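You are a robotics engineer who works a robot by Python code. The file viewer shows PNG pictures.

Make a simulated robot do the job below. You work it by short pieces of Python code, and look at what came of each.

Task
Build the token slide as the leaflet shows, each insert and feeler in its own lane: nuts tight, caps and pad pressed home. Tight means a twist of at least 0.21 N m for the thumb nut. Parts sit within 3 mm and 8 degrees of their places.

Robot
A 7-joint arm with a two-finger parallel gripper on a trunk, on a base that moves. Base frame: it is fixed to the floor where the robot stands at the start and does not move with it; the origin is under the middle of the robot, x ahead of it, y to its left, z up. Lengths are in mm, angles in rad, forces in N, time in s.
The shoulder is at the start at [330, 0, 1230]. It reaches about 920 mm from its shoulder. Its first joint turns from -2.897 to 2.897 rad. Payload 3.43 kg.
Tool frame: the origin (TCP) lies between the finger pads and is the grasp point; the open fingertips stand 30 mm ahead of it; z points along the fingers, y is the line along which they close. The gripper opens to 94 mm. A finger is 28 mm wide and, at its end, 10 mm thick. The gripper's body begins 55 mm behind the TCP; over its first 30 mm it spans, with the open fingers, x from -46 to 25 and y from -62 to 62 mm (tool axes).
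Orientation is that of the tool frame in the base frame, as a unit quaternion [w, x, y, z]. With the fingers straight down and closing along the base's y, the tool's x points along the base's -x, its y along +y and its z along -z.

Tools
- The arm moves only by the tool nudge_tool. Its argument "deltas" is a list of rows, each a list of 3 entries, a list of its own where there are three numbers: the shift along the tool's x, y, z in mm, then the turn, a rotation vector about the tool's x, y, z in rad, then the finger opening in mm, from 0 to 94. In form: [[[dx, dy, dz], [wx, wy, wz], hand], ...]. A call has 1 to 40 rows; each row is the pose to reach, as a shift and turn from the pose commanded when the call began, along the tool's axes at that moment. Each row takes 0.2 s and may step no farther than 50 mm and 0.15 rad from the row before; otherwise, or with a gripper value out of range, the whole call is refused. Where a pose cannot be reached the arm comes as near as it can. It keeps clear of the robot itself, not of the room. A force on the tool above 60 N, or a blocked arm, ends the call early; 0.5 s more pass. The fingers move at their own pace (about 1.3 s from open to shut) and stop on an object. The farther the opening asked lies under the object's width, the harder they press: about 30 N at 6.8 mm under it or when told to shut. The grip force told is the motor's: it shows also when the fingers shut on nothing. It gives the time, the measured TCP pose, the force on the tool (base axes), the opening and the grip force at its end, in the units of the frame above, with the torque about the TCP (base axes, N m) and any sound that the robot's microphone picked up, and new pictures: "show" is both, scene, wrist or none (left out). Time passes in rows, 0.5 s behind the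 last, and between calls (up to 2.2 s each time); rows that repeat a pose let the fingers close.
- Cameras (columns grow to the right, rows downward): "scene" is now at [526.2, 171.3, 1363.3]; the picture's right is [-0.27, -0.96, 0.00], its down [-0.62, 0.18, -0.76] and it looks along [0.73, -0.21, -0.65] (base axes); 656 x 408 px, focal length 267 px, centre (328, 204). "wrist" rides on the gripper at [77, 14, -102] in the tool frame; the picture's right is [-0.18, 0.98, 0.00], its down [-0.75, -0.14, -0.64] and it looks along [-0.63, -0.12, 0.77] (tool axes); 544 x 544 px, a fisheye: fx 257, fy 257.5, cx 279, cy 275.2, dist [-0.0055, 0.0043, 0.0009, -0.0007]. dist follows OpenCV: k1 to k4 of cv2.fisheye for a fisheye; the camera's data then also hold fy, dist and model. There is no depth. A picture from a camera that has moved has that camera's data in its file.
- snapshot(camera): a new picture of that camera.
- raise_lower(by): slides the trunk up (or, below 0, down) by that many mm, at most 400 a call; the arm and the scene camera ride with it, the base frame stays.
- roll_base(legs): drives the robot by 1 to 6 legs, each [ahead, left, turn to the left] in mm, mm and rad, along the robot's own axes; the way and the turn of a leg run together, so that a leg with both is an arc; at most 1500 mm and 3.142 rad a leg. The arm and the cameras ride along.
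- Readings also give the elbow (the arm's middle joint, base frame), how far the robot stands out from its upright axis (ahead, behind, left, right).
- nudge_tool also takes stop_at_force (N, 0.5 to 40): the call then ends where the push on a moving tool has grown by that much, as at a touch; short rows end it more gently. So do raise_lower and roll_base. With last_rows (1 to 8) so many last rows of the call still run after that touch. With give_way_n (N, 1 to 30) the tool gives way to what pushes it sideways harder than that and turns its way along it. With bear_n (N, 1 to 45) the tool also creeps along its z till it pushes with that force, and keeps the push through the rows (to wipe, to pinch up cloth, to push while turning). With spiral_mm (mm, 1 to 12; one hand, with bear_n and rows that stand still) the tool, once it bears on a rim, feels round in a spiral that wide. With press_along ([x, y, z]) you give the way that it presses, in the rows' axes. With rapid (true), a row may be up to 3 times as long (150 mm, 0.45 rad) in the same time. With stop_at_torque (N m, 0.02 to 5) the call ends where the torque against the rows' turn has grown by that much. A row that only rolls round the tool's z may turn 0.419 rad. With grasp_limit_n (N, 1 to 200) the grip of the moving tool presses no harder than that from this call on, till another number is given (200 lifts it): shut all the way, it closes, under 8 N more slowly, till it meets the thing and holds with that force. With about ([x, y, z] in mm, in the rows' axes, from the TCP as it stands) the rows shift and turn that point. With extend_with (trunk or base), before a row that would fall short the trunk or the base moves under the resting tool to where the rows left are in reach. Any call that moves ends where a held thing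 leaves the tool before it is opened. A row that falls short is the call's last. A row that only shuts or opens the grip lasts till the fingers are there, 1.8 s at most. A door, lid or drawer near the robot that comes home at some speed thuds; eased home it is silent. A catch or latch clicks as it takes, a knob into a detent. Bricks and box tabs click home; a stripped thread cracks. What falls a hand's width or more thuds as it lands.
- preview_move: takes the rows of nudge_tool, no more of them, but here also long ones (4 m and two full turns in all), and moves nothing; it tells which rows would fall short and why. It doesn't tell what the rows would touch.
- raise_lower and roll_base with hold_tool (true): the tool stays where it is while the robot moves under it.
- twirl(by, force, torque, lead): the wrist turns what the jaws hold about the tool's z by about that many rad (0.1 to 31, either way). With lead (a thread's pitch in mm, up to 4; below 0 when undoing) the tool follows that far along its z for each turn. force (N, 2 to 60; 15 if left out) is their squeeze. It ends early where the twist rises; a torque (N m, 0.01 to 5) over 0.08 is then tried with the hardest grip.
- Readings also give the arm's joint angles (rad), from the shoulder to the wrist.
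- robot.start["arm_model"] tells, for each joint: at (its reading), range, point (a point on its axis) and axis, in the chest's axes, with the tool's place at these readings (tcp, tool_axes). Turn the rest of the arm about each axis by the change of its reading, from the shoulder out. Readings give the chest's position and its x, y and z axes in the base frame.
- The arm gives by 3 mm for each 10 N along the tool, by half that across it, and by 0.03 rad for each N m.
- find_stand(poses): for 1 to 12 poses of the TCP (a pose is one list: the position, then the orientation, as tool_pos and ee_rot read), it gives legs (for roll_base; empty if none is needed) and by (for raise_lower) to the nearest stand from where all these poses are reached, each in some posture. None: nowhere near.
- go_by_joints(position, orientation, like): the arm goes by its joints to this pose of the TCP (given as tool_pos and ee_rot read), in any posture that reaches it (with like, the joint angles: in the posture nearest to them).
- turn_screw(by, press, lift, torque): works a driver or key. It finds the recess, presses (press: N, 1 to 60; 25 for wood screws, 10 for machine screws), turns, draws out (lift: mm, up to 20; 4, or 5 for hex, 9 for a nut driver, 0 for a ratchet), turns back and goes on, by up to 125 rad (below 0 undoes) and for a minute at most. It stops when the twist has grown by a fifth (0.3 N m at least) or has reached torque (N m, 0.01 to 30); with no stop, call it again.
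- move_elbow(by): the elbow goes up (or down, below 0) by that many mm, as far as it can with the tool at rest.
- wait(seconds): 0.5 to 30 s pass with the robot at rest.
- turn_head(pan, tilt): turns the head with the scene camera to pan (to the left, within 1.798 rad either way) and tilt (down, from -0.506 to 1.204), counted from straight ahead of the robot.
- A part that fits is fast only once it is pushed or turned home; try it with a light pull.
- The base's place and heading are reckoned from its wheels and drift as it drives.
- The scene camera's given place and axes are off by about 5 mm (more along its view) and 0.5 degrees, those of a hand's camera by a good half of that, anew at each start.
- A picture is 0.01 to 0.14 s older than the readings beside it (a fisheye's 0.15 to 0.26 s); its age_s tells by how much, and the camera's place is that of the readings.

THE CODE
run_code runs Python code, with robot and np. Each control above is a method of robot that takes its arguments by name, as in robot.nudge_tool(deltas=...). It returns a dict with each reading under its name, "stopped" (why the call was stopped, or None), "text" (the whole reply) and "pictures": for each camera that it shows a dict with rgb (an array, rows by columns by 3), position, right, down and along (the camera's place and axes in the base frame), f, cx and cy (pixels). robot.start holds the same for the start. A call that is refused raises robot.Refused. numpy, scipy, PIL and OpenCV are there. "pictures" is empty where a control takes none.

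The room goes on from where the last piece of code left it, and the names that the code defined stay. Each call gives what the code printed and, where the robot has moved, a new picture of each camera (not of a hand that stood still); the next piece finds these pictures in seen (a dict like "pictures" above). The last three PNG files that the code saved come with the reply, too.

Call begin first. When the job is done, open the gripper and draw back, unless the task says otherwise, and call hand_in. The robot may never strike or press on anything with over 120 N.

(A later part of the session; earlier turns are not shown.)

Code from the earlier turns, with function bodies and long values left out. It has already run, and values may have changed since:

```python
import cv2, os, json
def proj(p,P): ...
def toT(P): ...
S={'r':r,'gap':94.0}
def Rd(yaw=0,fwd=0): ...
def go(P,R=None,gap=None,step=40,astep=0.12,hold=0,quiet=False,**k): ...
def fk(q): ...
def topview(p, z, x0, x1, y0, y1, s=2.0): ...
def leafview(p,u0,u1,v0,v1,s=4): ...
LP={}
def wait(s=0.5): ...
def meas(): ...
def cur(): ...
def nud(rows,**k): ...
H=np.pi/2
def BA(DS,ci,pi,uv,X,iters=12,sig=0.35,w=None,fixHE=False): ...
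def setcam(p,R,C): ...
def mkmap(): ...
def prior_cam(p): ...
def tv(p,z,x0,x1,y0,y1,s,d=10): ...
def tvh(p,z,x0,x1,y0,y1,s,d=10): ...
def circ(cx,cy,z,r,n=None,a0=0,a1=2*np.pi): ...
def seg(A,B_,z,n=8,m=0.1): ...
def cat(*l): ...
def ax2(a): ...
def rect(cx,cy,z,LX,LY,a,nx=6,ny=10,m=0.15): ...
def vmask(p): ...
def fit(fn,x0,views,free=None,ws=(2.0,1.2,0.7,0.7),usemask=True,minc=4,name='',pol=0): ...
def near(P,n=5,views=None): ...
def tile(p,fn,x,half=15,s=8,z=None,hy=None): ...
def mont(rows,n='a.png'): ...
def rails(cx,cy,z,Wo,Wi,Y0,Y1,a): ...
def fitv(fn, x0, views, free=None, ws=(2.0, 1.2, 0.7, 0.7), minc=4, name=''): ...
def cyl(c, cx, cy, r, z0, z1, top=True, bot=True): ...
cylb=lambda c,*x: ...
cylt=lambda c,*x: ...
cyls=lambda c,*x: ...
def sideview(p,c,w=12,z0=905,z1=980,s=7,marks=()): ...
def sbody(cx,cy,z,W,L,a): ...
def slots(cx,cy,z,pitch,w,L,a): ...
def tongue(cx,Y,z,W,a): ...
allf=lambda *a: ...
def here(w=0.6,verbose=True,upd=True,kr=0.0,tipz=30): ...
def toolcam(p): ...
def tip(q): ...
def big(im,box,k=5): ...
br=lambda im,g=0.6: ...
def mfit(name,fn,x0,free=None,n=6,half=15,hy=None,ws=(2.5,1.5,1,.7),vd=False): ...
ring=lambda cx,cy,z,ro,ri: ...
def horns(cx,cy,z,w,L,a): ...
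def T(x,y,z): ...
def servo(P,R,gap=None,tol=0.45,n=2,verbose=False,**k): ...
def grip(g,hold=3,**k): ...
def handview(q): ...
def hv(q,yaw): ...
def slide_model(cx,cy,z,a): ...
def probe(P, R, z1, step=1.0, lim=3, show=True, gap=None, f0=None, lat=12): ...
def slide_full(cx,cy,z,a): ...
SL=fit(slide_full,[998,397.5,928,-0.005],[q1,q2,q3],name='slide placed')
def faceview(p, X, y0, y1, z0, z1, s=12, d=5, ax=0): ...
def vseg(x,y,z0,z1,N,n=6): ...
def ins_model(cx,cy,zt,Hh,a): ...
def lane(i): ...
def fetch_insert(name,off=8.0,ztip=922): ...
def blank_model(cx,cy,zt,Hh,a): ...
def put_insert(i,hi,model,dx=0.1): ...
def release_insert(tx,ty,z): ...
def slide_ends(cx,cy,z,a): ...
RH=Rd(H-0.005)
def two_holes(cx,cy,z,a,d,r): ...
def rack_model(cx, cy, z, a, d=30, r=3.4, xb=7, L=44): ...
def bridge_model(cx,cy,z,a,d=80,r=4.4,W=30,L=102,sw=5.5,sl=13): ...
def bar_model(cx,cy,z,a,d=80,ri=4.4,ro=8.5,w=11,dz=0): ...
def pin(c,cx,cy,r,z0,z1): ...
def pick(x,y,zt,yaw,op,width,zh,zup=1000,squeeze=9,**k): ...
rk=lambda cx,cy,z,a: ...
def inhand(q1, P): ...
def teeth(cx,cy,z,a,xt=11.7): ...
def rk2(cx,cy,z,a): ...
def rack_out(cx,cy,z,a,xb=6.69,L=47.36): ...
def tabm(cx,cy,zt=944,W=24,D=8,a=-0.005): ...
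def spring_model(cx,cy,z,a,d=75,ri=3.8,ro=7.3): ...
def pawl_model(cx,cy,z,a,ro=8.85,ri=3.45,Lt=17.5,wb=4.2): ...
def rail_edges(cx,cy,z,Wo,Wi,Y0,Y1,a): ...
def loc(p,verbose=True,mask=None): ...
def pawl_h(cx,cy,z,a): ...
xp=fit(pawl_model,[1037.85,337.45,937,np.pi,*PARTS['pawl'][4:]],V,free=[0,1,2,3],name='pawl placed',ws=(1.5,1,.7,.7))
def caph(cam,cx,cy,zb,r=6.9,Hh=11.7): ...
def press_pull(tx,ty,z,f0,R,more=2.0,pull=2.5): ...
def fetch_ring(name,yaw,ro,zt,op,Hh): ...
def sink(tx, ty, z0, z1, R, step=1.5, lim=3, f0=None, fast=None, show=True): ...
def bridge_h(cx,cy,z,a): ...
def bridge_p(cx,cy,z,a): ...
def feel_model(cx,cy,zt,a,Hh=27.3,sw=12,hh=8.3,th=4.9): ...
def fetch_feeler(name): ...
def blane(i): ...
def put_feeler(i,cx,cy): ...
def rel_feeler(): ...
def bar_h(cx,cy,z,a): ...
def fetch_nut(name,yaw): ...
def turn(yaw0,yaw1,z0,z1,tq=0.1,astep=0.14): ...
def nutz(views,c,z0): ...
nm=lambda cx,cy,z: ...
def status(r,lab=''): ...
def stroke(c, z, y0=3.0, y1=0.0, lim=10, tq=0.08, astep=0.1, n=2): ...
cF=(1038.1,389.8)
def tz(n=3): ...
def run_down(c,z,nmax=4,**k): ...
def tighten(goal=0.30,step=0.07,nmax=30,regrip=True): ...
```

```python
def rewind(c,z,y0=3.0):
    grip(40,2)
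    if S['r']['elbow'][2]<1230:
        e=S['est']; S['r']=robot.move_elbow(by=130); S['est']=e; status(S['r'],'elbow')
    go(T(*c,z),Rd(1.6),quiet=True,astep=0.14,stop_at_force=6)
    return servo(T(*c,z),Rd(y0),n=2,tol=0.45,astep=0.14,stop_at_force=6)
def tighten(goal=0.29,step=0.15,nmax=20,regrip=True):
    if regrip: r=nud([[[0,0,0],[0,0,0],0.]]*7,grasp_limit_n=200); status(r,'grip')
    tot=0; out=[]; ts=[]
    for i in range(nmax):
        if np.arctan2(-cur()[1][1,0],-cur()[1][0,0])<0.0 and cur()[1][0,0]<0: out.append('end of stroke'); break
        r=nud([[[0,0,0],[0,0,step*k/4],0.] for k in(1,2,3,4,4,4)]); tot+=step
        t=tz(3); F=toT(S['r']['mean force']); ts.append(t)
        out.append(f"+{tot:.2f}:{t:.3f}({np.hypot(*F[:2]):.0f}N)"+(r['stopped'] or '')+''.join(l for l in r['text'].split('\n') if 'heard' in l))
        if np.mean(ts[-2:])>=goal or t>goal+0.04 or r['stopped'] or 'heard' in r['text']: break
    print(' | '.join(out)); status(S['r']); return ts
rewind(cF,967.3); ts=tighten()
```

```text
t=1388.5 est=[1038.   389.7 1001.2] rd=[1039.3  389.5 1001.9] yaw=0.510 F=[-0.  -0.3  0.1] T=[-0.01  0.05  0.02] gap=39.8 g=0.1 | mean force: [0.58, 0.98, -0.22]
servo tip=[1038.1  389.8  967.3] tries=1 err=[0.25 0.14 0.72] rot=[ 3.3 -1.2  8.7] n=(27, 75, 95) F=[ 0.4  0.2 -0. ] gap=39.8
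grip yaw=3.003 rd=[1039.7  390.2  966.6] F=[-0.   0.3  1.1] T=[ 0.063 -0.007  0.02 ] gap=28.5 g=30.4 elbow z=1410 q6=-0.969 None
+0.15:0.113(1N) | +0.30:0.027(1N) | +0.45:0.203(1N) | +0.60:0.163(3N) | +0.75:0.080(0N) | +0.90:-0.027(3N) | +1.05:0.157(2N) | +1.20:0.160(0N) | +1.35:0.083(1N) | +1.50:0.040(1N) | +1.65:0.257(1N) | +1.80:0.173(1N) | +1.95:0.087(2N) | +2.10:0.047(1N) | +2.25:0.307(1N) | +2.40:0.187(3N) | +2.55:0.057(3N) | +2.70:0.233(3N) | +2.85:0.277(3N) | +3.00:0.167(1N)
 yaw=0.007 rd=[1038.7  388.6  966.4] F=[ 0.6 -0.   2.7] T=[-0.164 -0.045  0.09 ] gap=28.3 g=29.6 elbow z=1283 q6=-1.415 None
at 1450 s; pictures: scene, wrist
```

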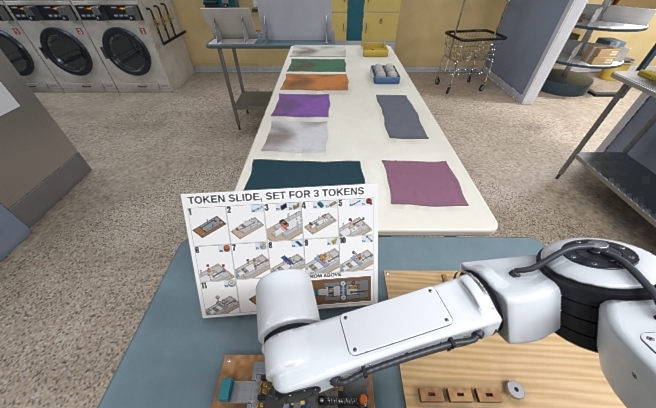

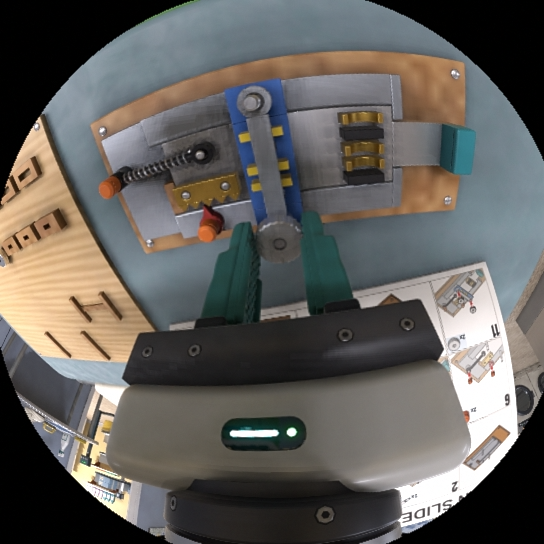

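```python
def creep(n=7,step=0.012,stop=0.36):
    out=[]
    for i in range(n):
        r=nud([[[0,0,0],[0,0,step*k/3],0.] for k in(1,2,3,3)]); t=tz(3)
        out.append(f"{t:.3f}@{np.arctan2(-meas()[1][1,0],-meas()[1][0,0]):.3f}"+''.join(l for l in r['text'].split('\n') if 'heard' in l))
        if t>stop: break
    print(' | '.join(out))
creep()
```

```text
0.087@-0.001 | 0.080@-0.013 | 0.107@-0.028 | 0.103@-0.038 | 0.090@-0.052 | 0.060@-0.064 | 0.077@-0.074
at 1468 s; pictures: scene, wrist
```

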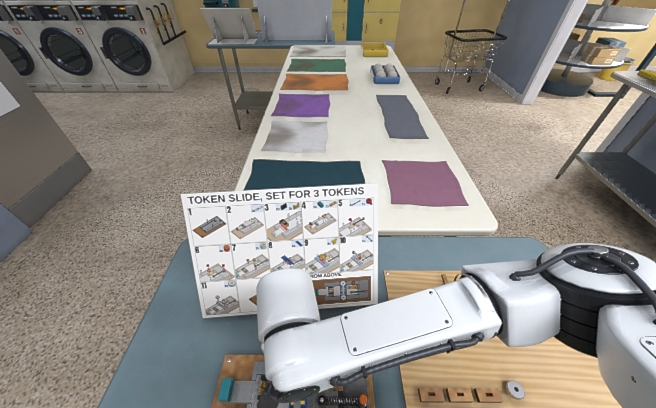

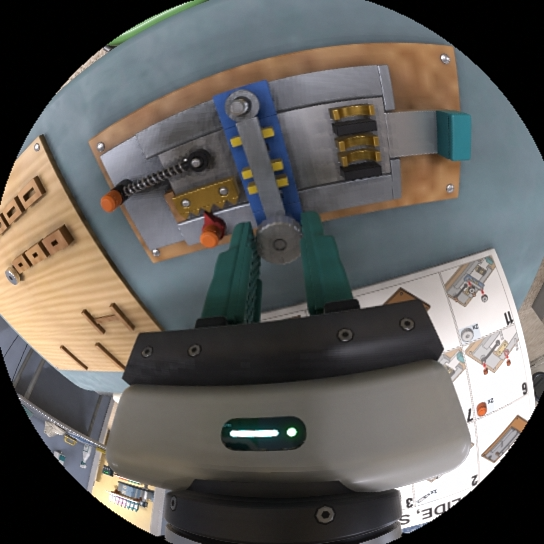

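```python
def rim(q,z=976.5,c=(1038.05,389.8),r0=10,r1=17,s=12):
    A,Rr=np.meshgrid(np.arange(0,2*np.pi,0.005),np.arange(r1,r0,-1/s)); P=np.stack([c[0]+Rr*np.cos(A),c[1]+Rr*np.sin(A),np.full_like(A,z)],-1)
    uv=proj(q,P).astype(np.float32); return cv2.remap(q['rgb'],uv[...,0],uv[...,1],cv2.INTER_CUBIC)
QS=[here(0,False,False)]
for i in range(4):
    r=nud([[[0,0,0],[0,0,0.04*k/4],0.] for k in(1,2,3,4)]); status(r); status(wait(0.5)); QS.append(here(0,False,False))
mont([[br(rim(q),.7)] for q in QS])
mont([[br(big(q['rgb'],(212,272,248,312),5),.7) for q in QS[:4]]],'b.png')
```

```text
yaw=-0.120 rd=[1038.4  388.5  966.2] F=[0.3 3.9 0. ] T=[ 0.031 -0.004  0.04 ] gap=28.0 g=29.8 elbow z=1276 q6=-1.429 None
 yaw=-0.123 rd=[1038.4  388.6  966.2] F=[-0.   3.2  0.9] T=[-0.053  0.009  0.01 ] gap=28.0 g=30.3 elbow z=1276 q6=-1.429 None
 yaw=-0.149 rd=[1038.1  388.5  966.2] F=[-1.1  3.8  2.3] T=[-0.011 -0.043  0.14 ] gap=28.1 g=29.8 elbow z=1274 q6=-1.435 None
 yaw=-0.153 rd=[1038.2  388.6  966.2] F=[-2.4  2.6  2.6] T=[0.123 0.047 0.11 ] gap=28.0 g=29.8 elbow z=1274 q6=-1.435 None
 yaw=-0.196 rd=[1038.4  388.6  966.2] F=[-1.8  2.   0.7] T=[ 0.079 -0.034  0.23 ] gap=28.0 g=29.9 elbow z=1275 q6=-1.447 None
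 yaw=-0.198 rd=[1038.5  388.6  966.2] F=[-2.4  1.2  1.2] T=[-0.061  0.048  0.15 ] gap=28.0 g=29.8 elbow z=1276 q6=-1.447 None
 yaw=-0.224 rd=[1038.5  388.6  966.2] F=[ 1.  -0.4 -0.1] T=[ 0.016 -0.027  0.39 ] gap=28.0 g=30.2 elbow z=1274 q6=-1.454 None
 yaw=-0.229 rd=[1038.5  388.6  966.2] F=[0.7 0.1 1. ] T=[-0.084 -0.038  0.33 ] gap=28.0 g=30.1 elbow z=1270 q6=-1.454 None
at 1483 s; pictures: scene, wrist, a.png, b.png
```

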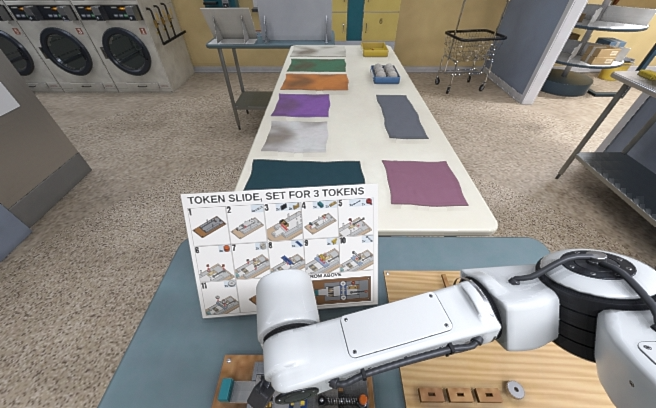

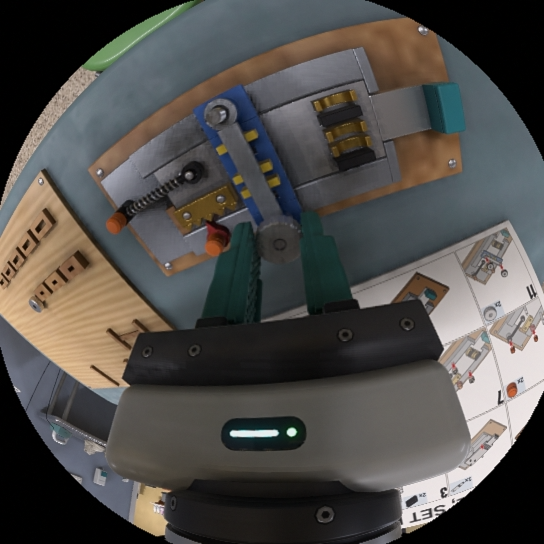

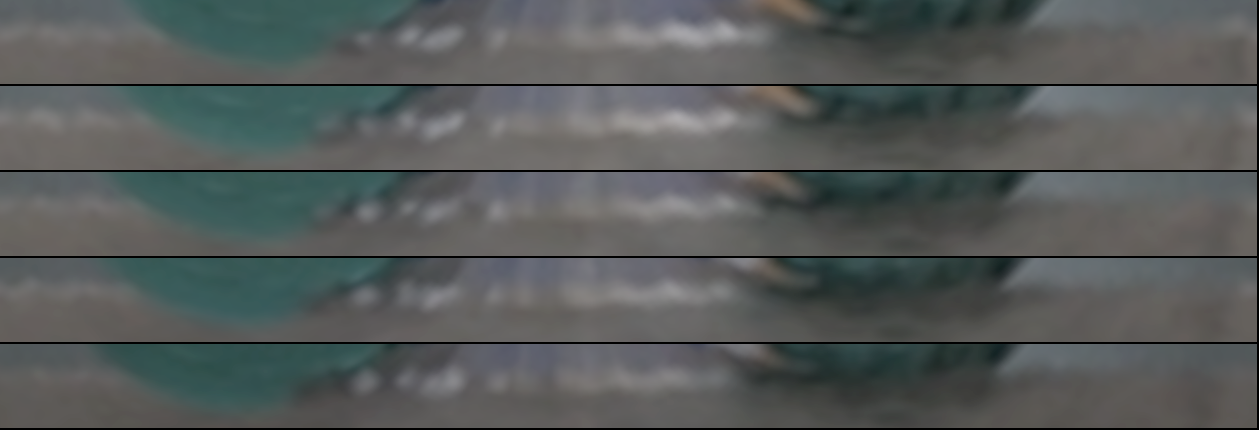

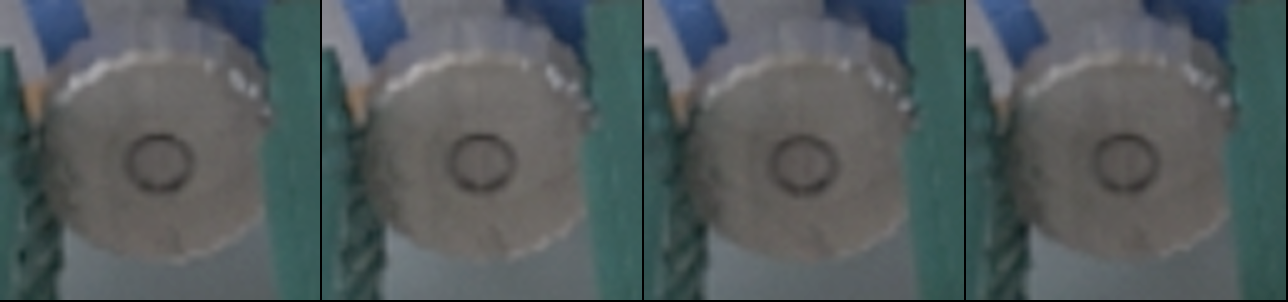

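```python
grip(40,3); p,Rc=cur(); go(T(*cF,1003),Rc,step=10,stop_at_force=5,quiet=True)
e=S['est']; S['r']=robot.move_elbow(by=70); S['est']=e
V=[]
for P,a in [(T(1040,390,1000),0),(T(1100,375,1000),0),(T(1038,400,1000),H),(T(1048,470,1000),H),(T(1000,430,1000),H)]:
    go(P,Rd(a),quiet=True); V.append(here(verbose=False))
x=fit(nm,[1038.05,389.8,976.5],V,name='nut top',ws=(1,.7,.7)); fit(circ,[1038.05,389.8,976.5,4.1],V,name='hole',ws=(1,.7,.7))
go(T(1038,389.8,1000),RH,0,hold=4,quiet=True); servo(T(1038.05,389.8,981),RH,n=1)
probe([1038.05,389.8,979],RH,974,step=0.7,lim=2,show=False); q=here(0,upd=False); print(toT(S['r']['mean force']))
go(T(1038,389.8,1003),RH,step=10,quiet=True)
mont([[br(tile(v,nm,x,22,6),.8) for v in V]])
```

```text
t=1486.8 est=[1038.1  389.8 1001.3] rd=[1038.1  388.9 1000.5] yaw=-0.243 F=[ 0.1  0.1 -0.1] T=[0.03 0.01 0.  ] gap=39.9 g=0.1 | mean force: [0.4, -0.38, -0.13]
nut top [1038.162  389.694  975.687] n 152 med 0.24
hole [1038.074  389.643  976.687    4.247] n 96 med 0.1
servo tip=[1038.   389.8  981. ] tries=1 err=[ 0.23 -0.24  0.31] rot=[2.7 1.8 7.1] n=(175, 71, 86) F=[0.2 0.1 0.2] gap=0.0
loc n=(172, 74, 86) tip=[1038.64  389.11  976.41] -est=[ 0.59 -0.69  1.61] -rd=[-1.1  0.1  0.7] rot=[1.5 1.9 7.5] dfe=[ 0.03 -0.15 -0.12]
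[ 0.36  -0.588  2.37 ]
at 1512 s; pictures: scene, wrist, a.png
```

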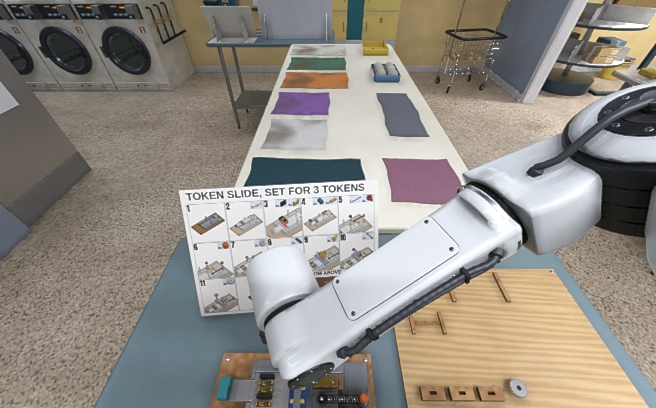

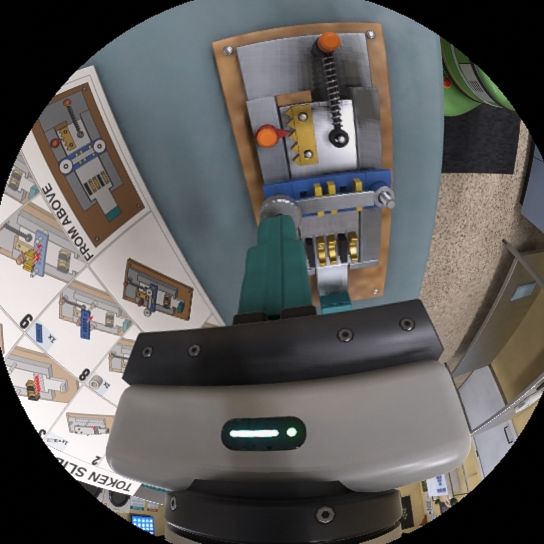

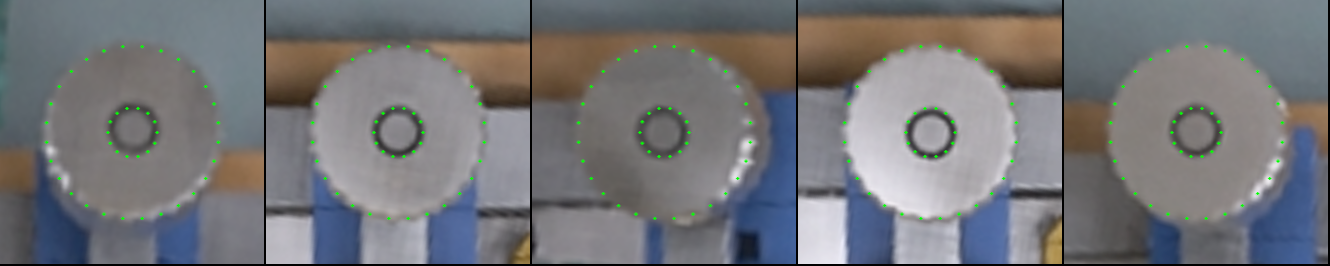

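```python
go(T(1030,250,1005),RH,40,quiet=True)
x,g,zg=fetch_nut('nut1',H)
```

```text
loc: few matches 1
loc: few matches 1
servo tip=[1004.2  -26.8  927. ] tries=1 err=[-0.19 -0.15  0.71] rot=[-2.4 -4.2  0.5] n=(0, 14, 14) F=[ 0.1 -0.1 -0. ] gap=40.0
loc: few matches 1
loc: few matches 2
loc: few matches 1
loc: few matches 1
loc: few matches 1
servo tip=[1004.2  -26.8  910.3] tries=4 err=[-0.27 -0.01 -0.49] rot=[ 3.5  2.8 -0.3] n=(0, 15, 15) F=[ 0.1  0.1 -0.1] gap=40.0
t=1525.9 est=[1004.2  -26.8  944.3] rd=[1003.9  -26.   943.9] yaw=1.570 F=[-0.2 -0.   1.2] T=[ 0.    0.   -0.02] gap=33.1 g=0.0 | mean force: [-0.25, -0.11, -0.22]
t=1527.3 est=[1004.2  -26.8  944.3] rd=[1003.8  -25.9  943.8] yaw=1.570 F=[ 0.9 -0.9  1.8] T=[-0.05 -0.05  0.01] gap=28.0 g=24.2 | mean force: [0.56, -0.09, 1.48]
loc: few matches 0
loc: few matches 2
loc n=(0, 13, 13) tip=[1003.47  -26.2   985.14] -est=[-0.71  0.59  0.14] -rd=[-0.4 -0.7 -0.3] rot=[ 4.1  5.7 -0.6] dfe=[ 0.05 -0.92  0.09]
from grasp [-0.749 -0.759  9.602] zg 909.9984082342969
in hand [0.004 0.84  9.78 ] n 27 med 0.1
at 1530 s; pictures: scene, wrist, a.png
```

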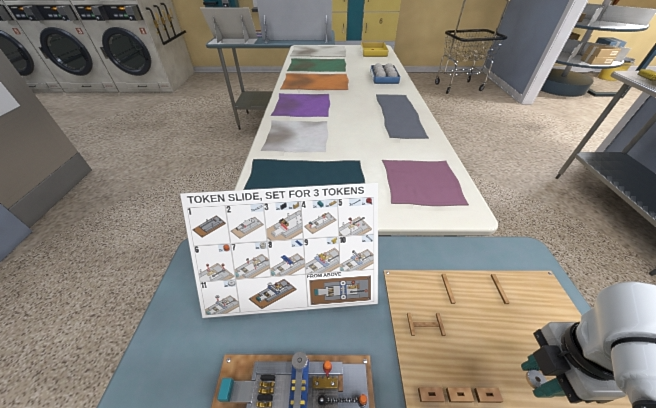

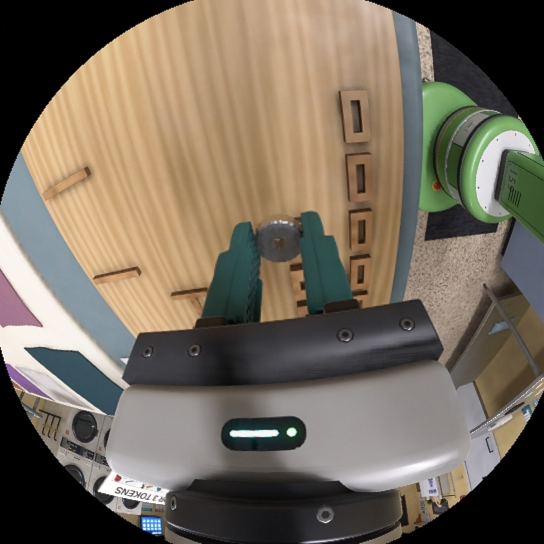

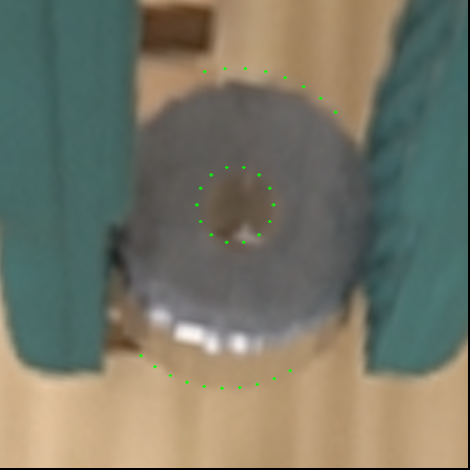

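```python
go(T(1000,150,1008),RH,quiet=True); go(T(958,300,1008),RH,quiet=True); q=here(verbose=False)
def m(cx,cy,z): return cat(circ(cx,cy,z,4.1,14),circ(cx,cy,z-10,14.7,10,np.pi-0.8,np.pi+0.6),circ(cx,cy,z,14.6,8,-0.9,0.3))
h=hv(q,0); x=fit(m,[-1.2,0,9.7],[h],free=[0,1],usemask=False,name='in hand',ws=(1,.7,.7)); mont([[br(tile(h,m,x,26,7,hy=26),.8)]])
cN=(958.05,390.0)
tx,ty=cN[0]-0.1,cN[1]+1.15
go(T(tx,ty,1005),RH,quiet=True)
q=servo(T(tx,ty,984),RH,stop_at_force=4,n=3,tol=0.35)
tx,ty,z,F,f0=sink(tx,ty,983.5,966,RH,step=1.0,lim=3); q2=here(0,upd=False)
```

```text
in hand [-0.64   0.214  9.7  ] n 31 med 0.14
servo tip=[958.  391.2 984. ] tries=3 err=[-0.28  0.43  0.18] rot=[-1.8 -2.9 -3.5] n=(191, 71, 80) F=[ 0.3  0.  -0.7] gap=28.0
982.5:-0.2,-0.2,0.4 | 981.5:0.0,-0.3,0.0 | 980.5:-0.1,-0.7,0.6 | 979.5:-0.1,-0.8,0.2 | 978.5:0.0,-0.8,0.1 | 977.5:-0.1,-0.6,0.4 | 976.5:0.0,-1.1,0.3 | 975.5:0.2,-0.9,0.4 | 974.5:-0.5,-0.5,0.2 | 973.5:-0.5,-2.4,-0.5 | 972.5:0.4,-1.1,2.6 | 971.5:-0.9,-0.5,5.1
end 957.95 390.46 971.5 [-0.9 -0.5  5.1] [-0.07  0.15 -0.01]
loc n=(161, 70, 79) tip=[957.82 390.43 973.09] -est=[-0.13 -0.03  1.59] -rd=[-0.1  0.1 -0.1] rot=[-2.5  1.3 -3.2] dfe=[-0.01  0.06 -0.11]
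at 1554 s; pictures: scene, wrist, a.png
```

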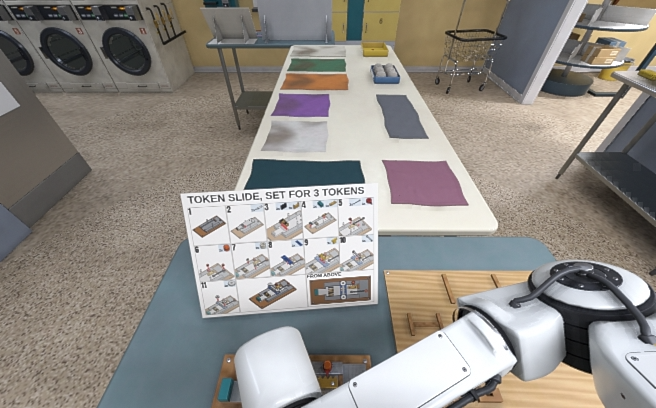

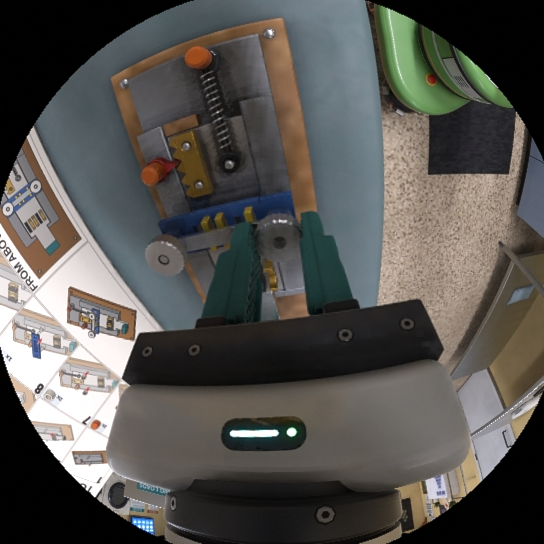

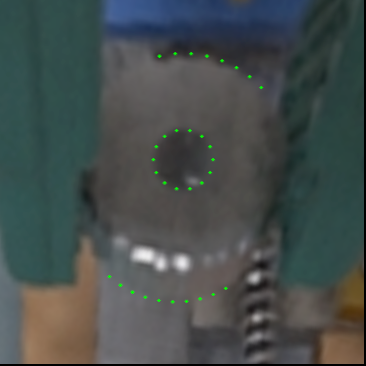

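```python
r=go(T(958.0,390.1,971.4),Rd(-0.3),astep=0.1,hold=3,quiet=True,stop_at_torque=0.15); status(r,'first')
def stroke(c,z,y0=3.0,y1=0.0,lim=15,tq=0.16,astep=0.1,push=0.0):
    q=rewind(c,z,y0)
    r=nud([[[0,0,0],[0,0,0],0.]]*7,grasp_limit_n=lim)
    if push: go(T(c[0],c[1],z-push),Rd(y0),quiet=True)
    qa=here(0,False,False)
    r=go(T(c[0],c[1],z-push-1.25*(y0-y1)/6.283),Rd(y1),astep=astep,hold=2,quiet=True,stop_at_torque=tq); status(r,'turn')
    qb=here(0,False,False); print('   tip z',tip(qa)[2].round(2),'->',tip(qb)[2].round(2))
    return r
zN=972.6
for i in range(3):
    r=stroke(cN,zN,push=1.0 if i==0 else 0.3); zN-=0.6
    if r['stopped']: break
```

```text
first yaw=-0.298 rd=[959.3 389.7 972.4] F=[ 0.8 -0.   5.3] T=[-0.047 -0.02   0.01 ] gap=28.0 g=29.9 elbow z=1174 q6=-1.782 None
t=1561.2 est=[ 958.   390.1 1005.4] rd=[ 958.2  388.6 1010. ] yaw=-0.298 F=[-0.  -0.3 -0.1] T=[-0.02 -0.01 -0.01] gap=40.0 g=0.1 | mean force: [-0.31, 0.38, -0.07]
elbow yaw=-0.300 rd=[958.4 388.8 976.1] F=[0.1 0.1 0.7] T=[-0.006  0.029 -0.02 ] gap=40.0 g=0.0 elbow z=1311 q6=-1.37 None
servo tip=[958.  390.  972.6] tries=2 err=[ 0.38  0.16 -0.32] rot=[-3.1  7.3 -0.5] n=(13, 97, 117) F=[0.1 0.1 0. ] gap=40.0
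turn yaw=-0.003 rd=[957.9 389.2 971.3] F=[-2.8  0.2  2.2] T=[-0.06   0.141  0.02 ] gap=28.8 g=14.0 elbow z=1243 q6=-1.557 None
   tip z 972.64 -> 971.44
t=1583.0 est=[ 958.  390. 1005.] rd=[ 959.   389.7 1004.8] yaw=-0.005 F=[-0.1 -0.2  0.7] T=[-0.03 -0.04 -0.02] gap=39.7 g=0.1 | mean force: [-0.93, 0.24, 0.72]
servo tip=[958. 390. 972.] tries=0 err=[0.21 0.38 0.71] rot=[-1.6  4.1 -0.7] n=(5, 97, 114) F=[0.2 0.3 0.2] gap=39.7
turn yaw=0.001 rd=[957.3 389.1 971.6] F=[-3.3 -0.5  2.5] T=[-0.032  0.055  0.01 ] gap=28.0 g=14.5 elbow z=1245 q6=-1.552 None
   tip z 972.57 -> 971.87
t=1599.6 est=[ 958.   390.  1005.1] rd=[ 959.3  390.3 1004.6] yaw=0.001 F=[-0.4  0.1 -0.2] T=[ 0.03  0.02 -0.01] gap=40.0 g=0.1 | mean force: [-1.1, 0.41, 0.81]
servo tip=[958.  390.  971.4] tries=2 err=[-0.48 -0.15  0.07] rot=[-1.  -1.9  1.7] n=(10, 99, 112) F=[-0.  -0.1  0.1] gap=40.0
turn yaw=-0.001 rd=[958.4 390.1 971. ] F=[1.  0.7 2.3] T=[-0.017 -0.014  0.   ] gap=28.6 g=14.5 elbow z=1239 q6=-1.564 None
   tip z 971.67 -> 970.76
at 1617 s; pictures: scene, wrist
```

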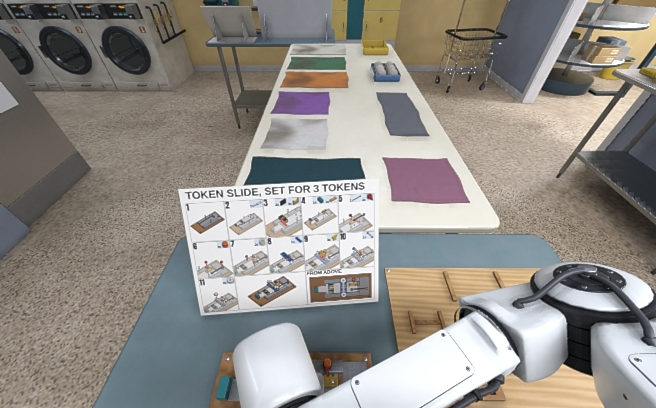

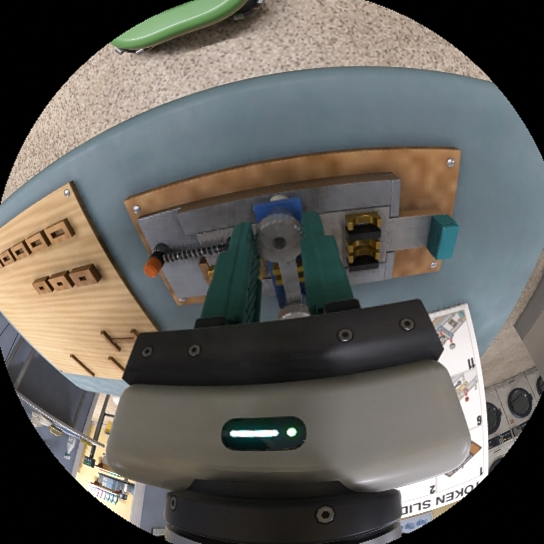

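```python
for i in range(7):
    r=stroke(cN,zN,push=0.2); zN=max(967.4,zN-0.6)
    if r['stopped']: break
```

```text
t=1618.0 est=[ 958.   390.  1004.5] rd=[ 958.2  389.5 1004.8] yaw=-0.001 F=[-0.5 -0.5  0.2] T=[-0.02  0.04  0.03] gap=40.5 g=0.0 | mean force: [0.35, 0.21, 0.48]
servo tip=[958.  390.  970.8] tries=1 err=[-0.   -0.17 -0.21] rot=[ 1.9  1.9 -3.3] n=(11, 89, 109) F=[-0.1  0.3  0.1] gap=40.5
turn yaw=-0.005 rd=[957.8 390.7 969.4] F=[-3.4  1.5  1.9] T=[0.001 0.092 0.05 ] gap=29.2 g=13.0 elbow z=1235 q6=-1.58 None
   tip z 970.72 -> 970.06
t=1635.8 est=[ 958.  390. 1004.] rd=[ 959.4  389.3 1004.2] yaw=-0.005 F=[-0.6 -0.1 -0.4] T=[ 0.   -0.02 -0.01] gap=40.0 g=0.0 | mean force: [-1.07, 0.88, 0.07]
servo tip=[958.  390.  970.2] tries=0 err=[-0.1   0.29 -0.41] rot=[-1.2  0.2  0.9] n=(7, 91, 106) F=[-0.3  0.1 -0.3] gap=40.0
turn yaw=-0.003 rd=[957.2 390.9 969.6] F=[-2.7  0.6  0.3] T=[0.016 0.116 0.05 ] gap=28.2 g=12.9 elbow z=1235 q6=-1.585 None
   tip z 969.89 -> 969.29
t=1652.2 est=[ 958.   390.  1003.4] rd=[ 959.8  389.8 1002.7] yaw=-0.005 F=[-0.8  0.  -0.8] T=[-0.    0.02  0.  ] gap=39.7 g=0.0 | mean force: [-1.01, 0.5, -0.23]
servo tip=[958.  390.  969.6] tries=0 err=[-0.17 -0.17 -0.59] rot=[-1.6  0.3 -3. ] n=(6, 95, 111) F=[-0.2  0.3 -0.2] gap=39.7
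turn yaw=0.001 rd=[958.7 390.  968.2] F=[-0.8  0.4  1.5] T=[-0.082  0.003  0.03 ] gap=28.3 g=14.2 elbow z=1232 q6=-1.592 None
   tip z 969.24 -> 968.62
t=1668.6 est=[ 958.   390.  1002.8] rd=[ 959.2  389.8 1001.9] yaw=-0.001 F=[ 0.2 -0.1 -0.5] T=[-0.01  0.03 -0.03] gap=40.4 g=0.0 | mean force: [0.17, 0.34, 0.77]
elbow yaw=-0.001 rd=[959.3 390.  967.9] F=[-1.1 -0.   0.3] T=[-0.006 -0.022 -0.03 ] gap=40.4 g=0.1 elbow z=1366 q6=-1.155 None
servo tip=[958. 390. 969.] tries=0 err=[0.17 0.08 0.43] rot=[-6.3  3.1 -5.7] n=(9, 89, 110) F=[ 0.3 -0.3  0.4] gap=40.4
turn yaw=-0.007 rd=[958.7 390.  967.7] F=[-3.4  0.8  2.2] T=[-0.028  0.035  0.04 ] gap=28.7 g=14.1 elbow z=1246 q6=-1.541 None
   tip z 968.77 -> 968.1
t=1686.4 est=[ 958.   390.  1002.2] rd=[ 959.6  389.3 1001.6] yaw=-0.007 F=[-1.3  0.3  0. ] T=[-0.02 -0.02  0.02] gap=39.9 g=0.1 | mean force: [-1.21, 0.71, -0.16]
servo tip=[958.  390.  968.4] tries=2 err=[-0.13 -0.38 -0.35] rot=[ 2.1 -5.   2.1] n=(12, 96, 112) F=[-0.1 -0.2  0.1] gap=39.9
t=1706.7 est=[ 959.8  389.5 1002.8] rd=[ 959.8  389.5 1002.8] yaw=0.247 F=[-2.6  1.2 -0.4] T=[-0.12 -0.02 -0.04] gap=28.4 g=13.0 STOP:stopped in row 28: the torque grew by the amount asked; the commanded pose is now the measured one | stopped in row 28: the torque grew by the amount asked; the commanded pose is now the measured one
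turn yaw=0.247 rd=[959.8 389.5 968.8] F=[-2.6  1.2 -0.4] T=[-0.119 -0.015 -0.04 ] gap=28.4 g=13.0 elbow z=1260 q6=-1.496 stopped in row 28: the torque grew by the amount asked; the commanded pose is now the measured one
   tip z 968.23 -> 967.76
at 1707 s; pictures: scene, wrist
```

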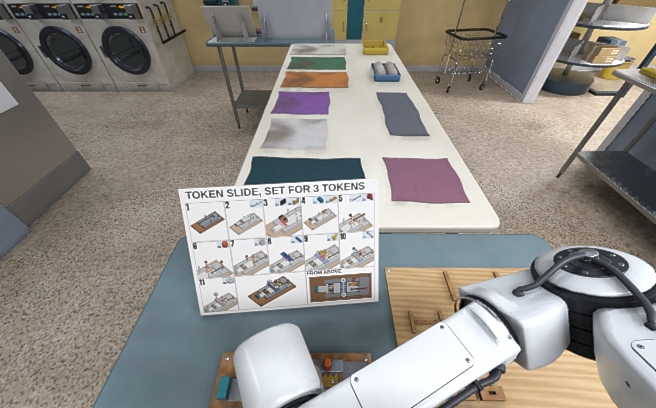

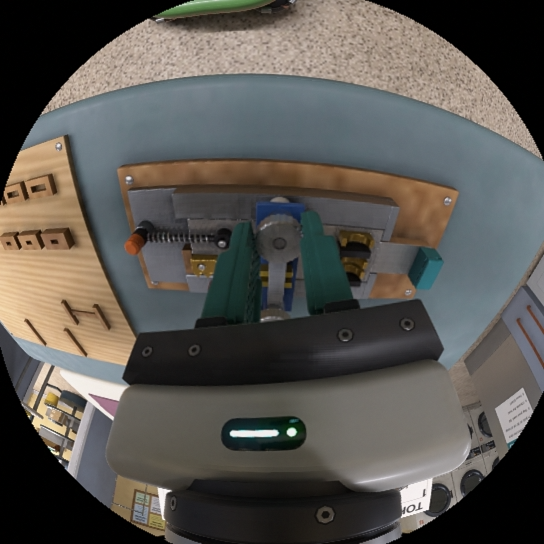

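```python
rewind(cN,967.6)
r=nud([[[0,0,0],[0,0,0],0.]]*7,grasp_limit_n=200); status(r,'grip')
QS=[here(0,False,False)]; ya=3.0
for i in range(3):
    r=go(T(*cN,967.5-0.15*i),Rd(ya-0.95),astep=0.025,quiet=True,stop_at_torque=0.3); status(r,'turn'); ya-=0.95
    QS.append(here(0.5,False,False))
    if r['stopped']: break
```

```text
t=1707.8 est=[ 959.8  389.5 1002.8] rd=[ 959.4  390.1 1001.9] yaw=0.247 F=[ 0.2  0.5 -0.1] T=[0.03 0.01 0.03] gap=39.9 g=0.1 | mean force: [-0.69, 0.28, -0.46]
servo tip=[958.  390.  967.6] tries=2 err=[0.03 0.27 0.15] rot=[ 3.1 -0.2  3.1] n=(8, 96, 110) F=[ 0.1  0.  -0.2] gap=39.9
grip yaw=3.001 rd=[959.3 390.2 966.2] F=[ 0.2  0.8 -0.1] T=[ 0.006  0.022 -0.01 ] gap=28.5 g=30.2 elbow z=1415 q6=-0.969 None
turn yaw=2.058 rd=[959.1 390.3 966.3] F=[ 1.4 -0.4 -0.6] T=[-0.047 -0.02   0.26 ] gap=27.9 g=29.7 elbow z=1366 q6=-1.14 None
t=1735.7 est=[ 958.9  390.1 1000.2] rd=[ 958.9  390.1 1000.2] yaw=1.138 F=[-1.5  0.5  0.3] T=[-0.02 -0.06 -0.02] gap=28.0 g=29.8 STOP:stopped in row 38: the torque grew by the amount asked; the commanded pose is now the measured one | stopped in row 38: the torque grew by the amount asked; the commanded pose is now the measured one
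turn yaw=1.138 rd=[958.9 390.1 966.2] F=[-1.5  0.5  0.3] T=[-0.017 -0.065 -0.02 ] gap=28.0 g=29.8 elbow z=1315 q6=-1.312 stopped in row 38: the torque grew by the amount asked; the commanded pose is now the measured one
at 1736 s; pictures: scene, wrist
```

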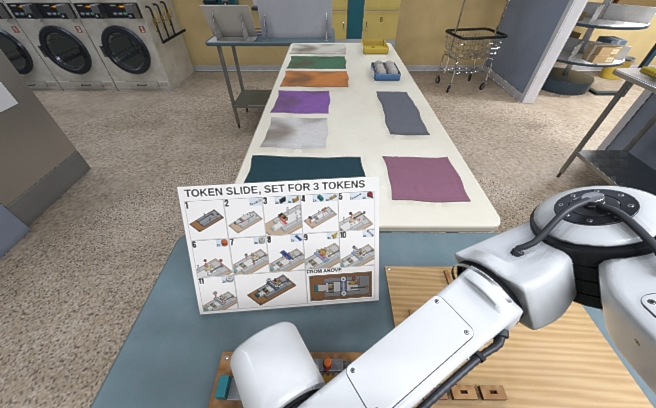

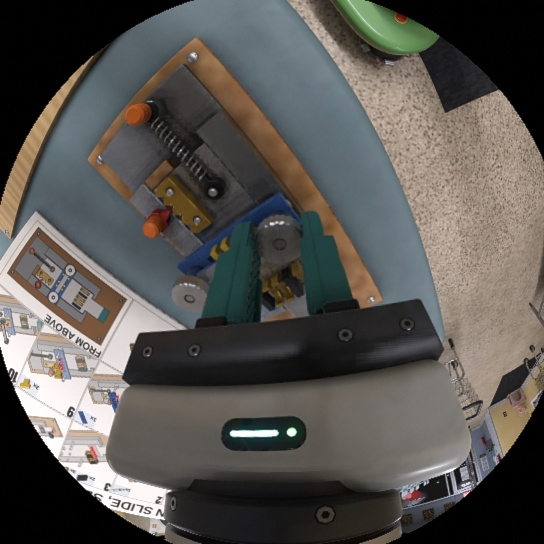

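```python
QS=[here(0,False,False)]
for i in range(5):
    r=nud([[[0,0,0],[0,0,0.03*k/4],0.] for k in(1,2,3,4)]); status(r); QS.append(here(0.5,False,False))
    if r['ft_torque'][2]>0.45: break
mont([[br(rim(q,c=cN),.7)] for q in QS])
```

```text
yaw=1.129 rd=[958.9 390.1 966.2] F=[-2.4 -0.3  0. ] T=[-0.095 -0.082  0.41 ] gap=28.0 g=29.9 elbow z=1316 q6=-1.316 None
 yaw=1.096 rd=[958.8 390.  966.3] F=[ 0.6 -0.2  0. ] T=[-0.013 -0.033  0.47 ] gap=28.0 g=29.6 elbow z=1316 q6=-1.325 None
at 1739 s; pictures: scene, wrist, a.png
```

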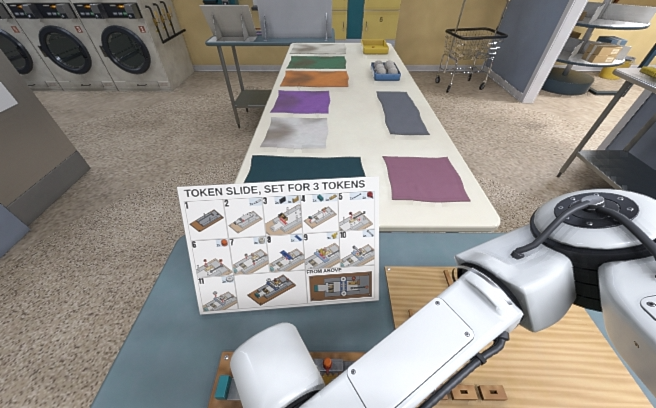

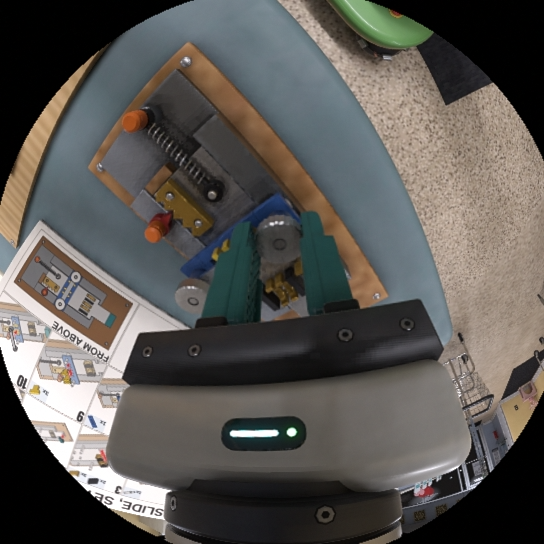

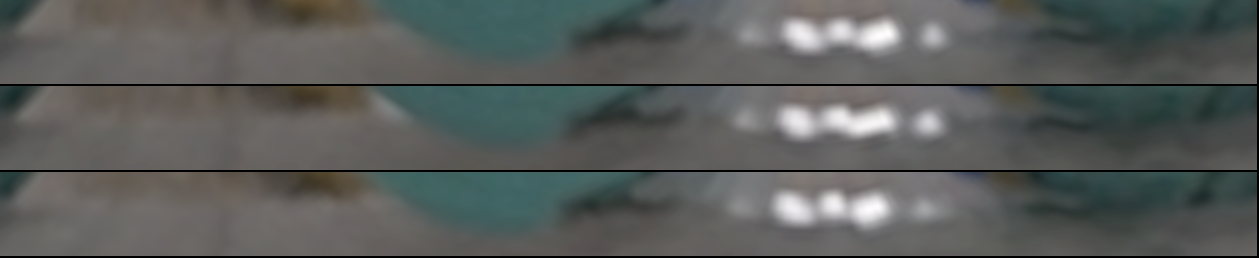

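```python
print([wait(0.5)['ft_torque'][2] for _ in range(3)])
nud([[[0,0,0],[0,0,-0.008],0.]]*2); grip(40,3); p,Rc=cur(); go(T(*cN,1003),Rc,step=10,stop_at_force=5,quiet=True)
go(T(*cF,1003),Rd(1.9),quiet=True); servo(T(*cF,985),Rd(1.9),n=1)
servo(T(*cF,967.4),Rd(1.9),n=2,stop_at_force=5)
r=nud([[[0,0,0],[0,0,0],0.]]*7,grasp_limit_n=200); status(r,'grip')
QS=[here(0,False,False)]
for i in range(14):
    r=nud([[[0,0,0],[0,0,0.03*k/4],0.] for k in(1,2,3,4)]); status(r); QS.append(here(0,False,False))
    if r['ft_torque'][2]>0.33: break
mont([[br(rim(q),.7)] for q in QS[::max(1,len(QS)//5)]+[QS[-1]]])
```

```text
[0.13, 0.12, 0.11]
t=1742.7 est=[ 958.9  390.1 1000.2] rd=[ 958.4  389.7 1002. ] yaw=1.089 F=[0.3 0.5 0.5] T=[-0.02 -0.01  0.01] gap=39.7 g=0.1 | mean force: [0.11, 0.11, -0.25]
servo tip=[1038.1  389.8  985. ] tries=1 err=[ 0.38 -0.05  0.12] rot=[-0.2 -2.4  5.9] n=(180, 79, 84) F=[-0.1 -0.7  0.2] gap=39.7
servo tip=[1038.1  389.8  967.4] tries=2 err=[-0.05  0.74  0.25] rot=[ 0.7 -1.4 -0.3] n=(166, 81, 84) F=[-0.1 -0.1 -0.2] gap=39.7
grip yaw=1.899 rd=[1038.1  390.1  966.4] F=[-0.2 -0.2  0.1] T=[-0.022  0.006 -0.01 ] gap=28.1 g=30.0 elbow z=1356 q6=-1.162 None
 yaw=1.885 rd=[1038.   390.2  966.4] F=[ 0.8  0.6 -0.5] T=[ 0.042 -0.052  0.33 ] gap=28.1 g=30.5 elbow z=1356 q6=-1.164 None
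 yaw=1.858 rd=[1038.1  390.1  966.4] F=[ 0.7 -0.4 -0.6] T=[ 0.008 -0.039  0.44 ] gap=28.1 g=29.6 elbow z=1355 q6=-1.166 None
at 1757 s; pictures: scene, wrist, a.png
```

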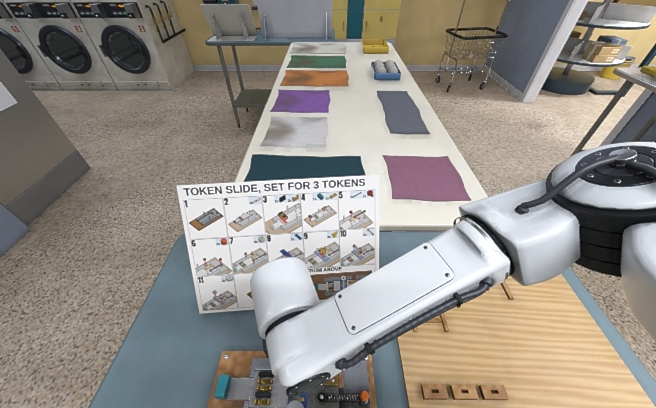

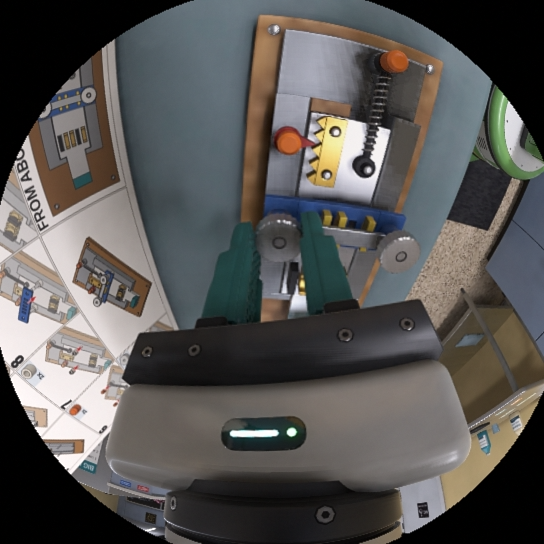

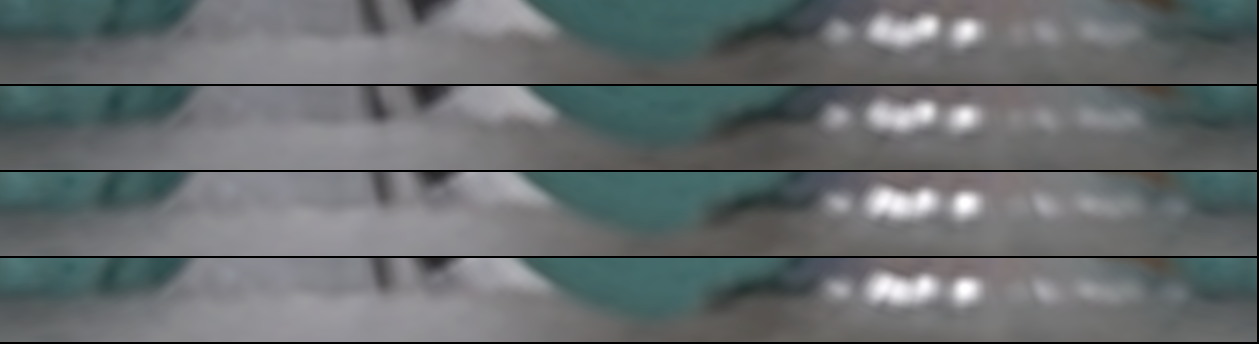

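```python
nud([[[0,0,0],[0,0,-0.015],0.]]*2); grip(42,3); p,Rc=cur(); go(T(*cF,1008),Rc,step=10,stop_at_force=5,quiet=True)
go(T(1000,400,1010),RH,94,quiet=True)
V=[]
for P,a in [(T(1010,350,1010),H),(T(1012,430,1010),H),(T(1012,510,1010),H),(T(1012,590,1000),H),(T(1075,480,1010),0),(T(1075,380,1050),0),(T(1075,310,1010),0),(T(1000,400,1010),0)]:
    go(P,Rd(a),quiet=True); V.append(here(verbose=False))
fit(slide_ends,SL,V,free=[0,1,2],name='slide')
fit(circ,[*cN,976.5,4.2],V,name='near nut',ws=(1,.7,.7)); fit(circ,[*cF,976.5,4.2],V,name='far nut',ws=(1,.7,.7))
fit(pawl_model,xp,V,free=[3],name='pawl',ws=(1.5,1,.7,.7))
fit(rack_out,[1010,342,937,0],V,name='rack',ws=(1.2,1,.7))
fit(rect,[998.3,526.5,950,33.07,17.04,-0.005],V[2:5],free=[0,1,2,5],name='pad',ws=(1.2,1,.7))
for i in(1,4): fit(rect,[*lane(i),940,6,26,-0.005],V[1:6],free=[0,1,2,5],name=f'blank lane {i}',ws=(1.2,1,.7))
fit(rect,[998.3,389.4,948.5,101.5,31.76,0],V,free=[0,1,2,5],name='bridge',ws=(1.2,1,.7))
top=br(topview(V[5],940,930,1068,250,560,4.6),.8)
lf=leafview(LP['top'],262,412,11,80,9.5).astype(float); lf=np.clip((lf/lf.max())**0.7*330,0,255).astype(np.uint8)
mont([[top],[lf]])
```

```text
t=1758.6 est=[1038.1  389.8 1001.4] rd=[1037.9  389.9 1000.6] yaw=1.856 F=[ 0.1 -0.5 -0.1] T=[-0.03 -0.02  0.01] gap=41.5 g=0.1 | mean force: [0.41, 0.22, -0.37]
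slide [998.332 397.144 927.507  -0.005] n 203 med 0.19
near nut [957.987 390.041 977.125   4.23 ] n 189 med 0.11
far nut [1038.134  389.597  976.976    4.306] n 200 med 0.1
pawl [1037.977  337.824  937.762    3.15     8.829    3.469   18.094    3.586] n 234 med 0.2
rack [1009.826  342.139  936.769   -0.009] n 294 med 0.21
pad [998.67  525.756 951.922  33.07   17.04   -0.008] n 95 med 0.1
blank lane 1 [1019.248  452.68   941.42     6.      26.       0.041] n 144 med 0.15
blank lane 4 [987.421 452.72  941.695   6.     26.     -0.002] n 146 med 0.11
bridge [997.89  390.27  948.276 101.5    31.76   -0.011] n 145 med 0.21
at 1776 s; pictures: scene, wrist, a.png
```

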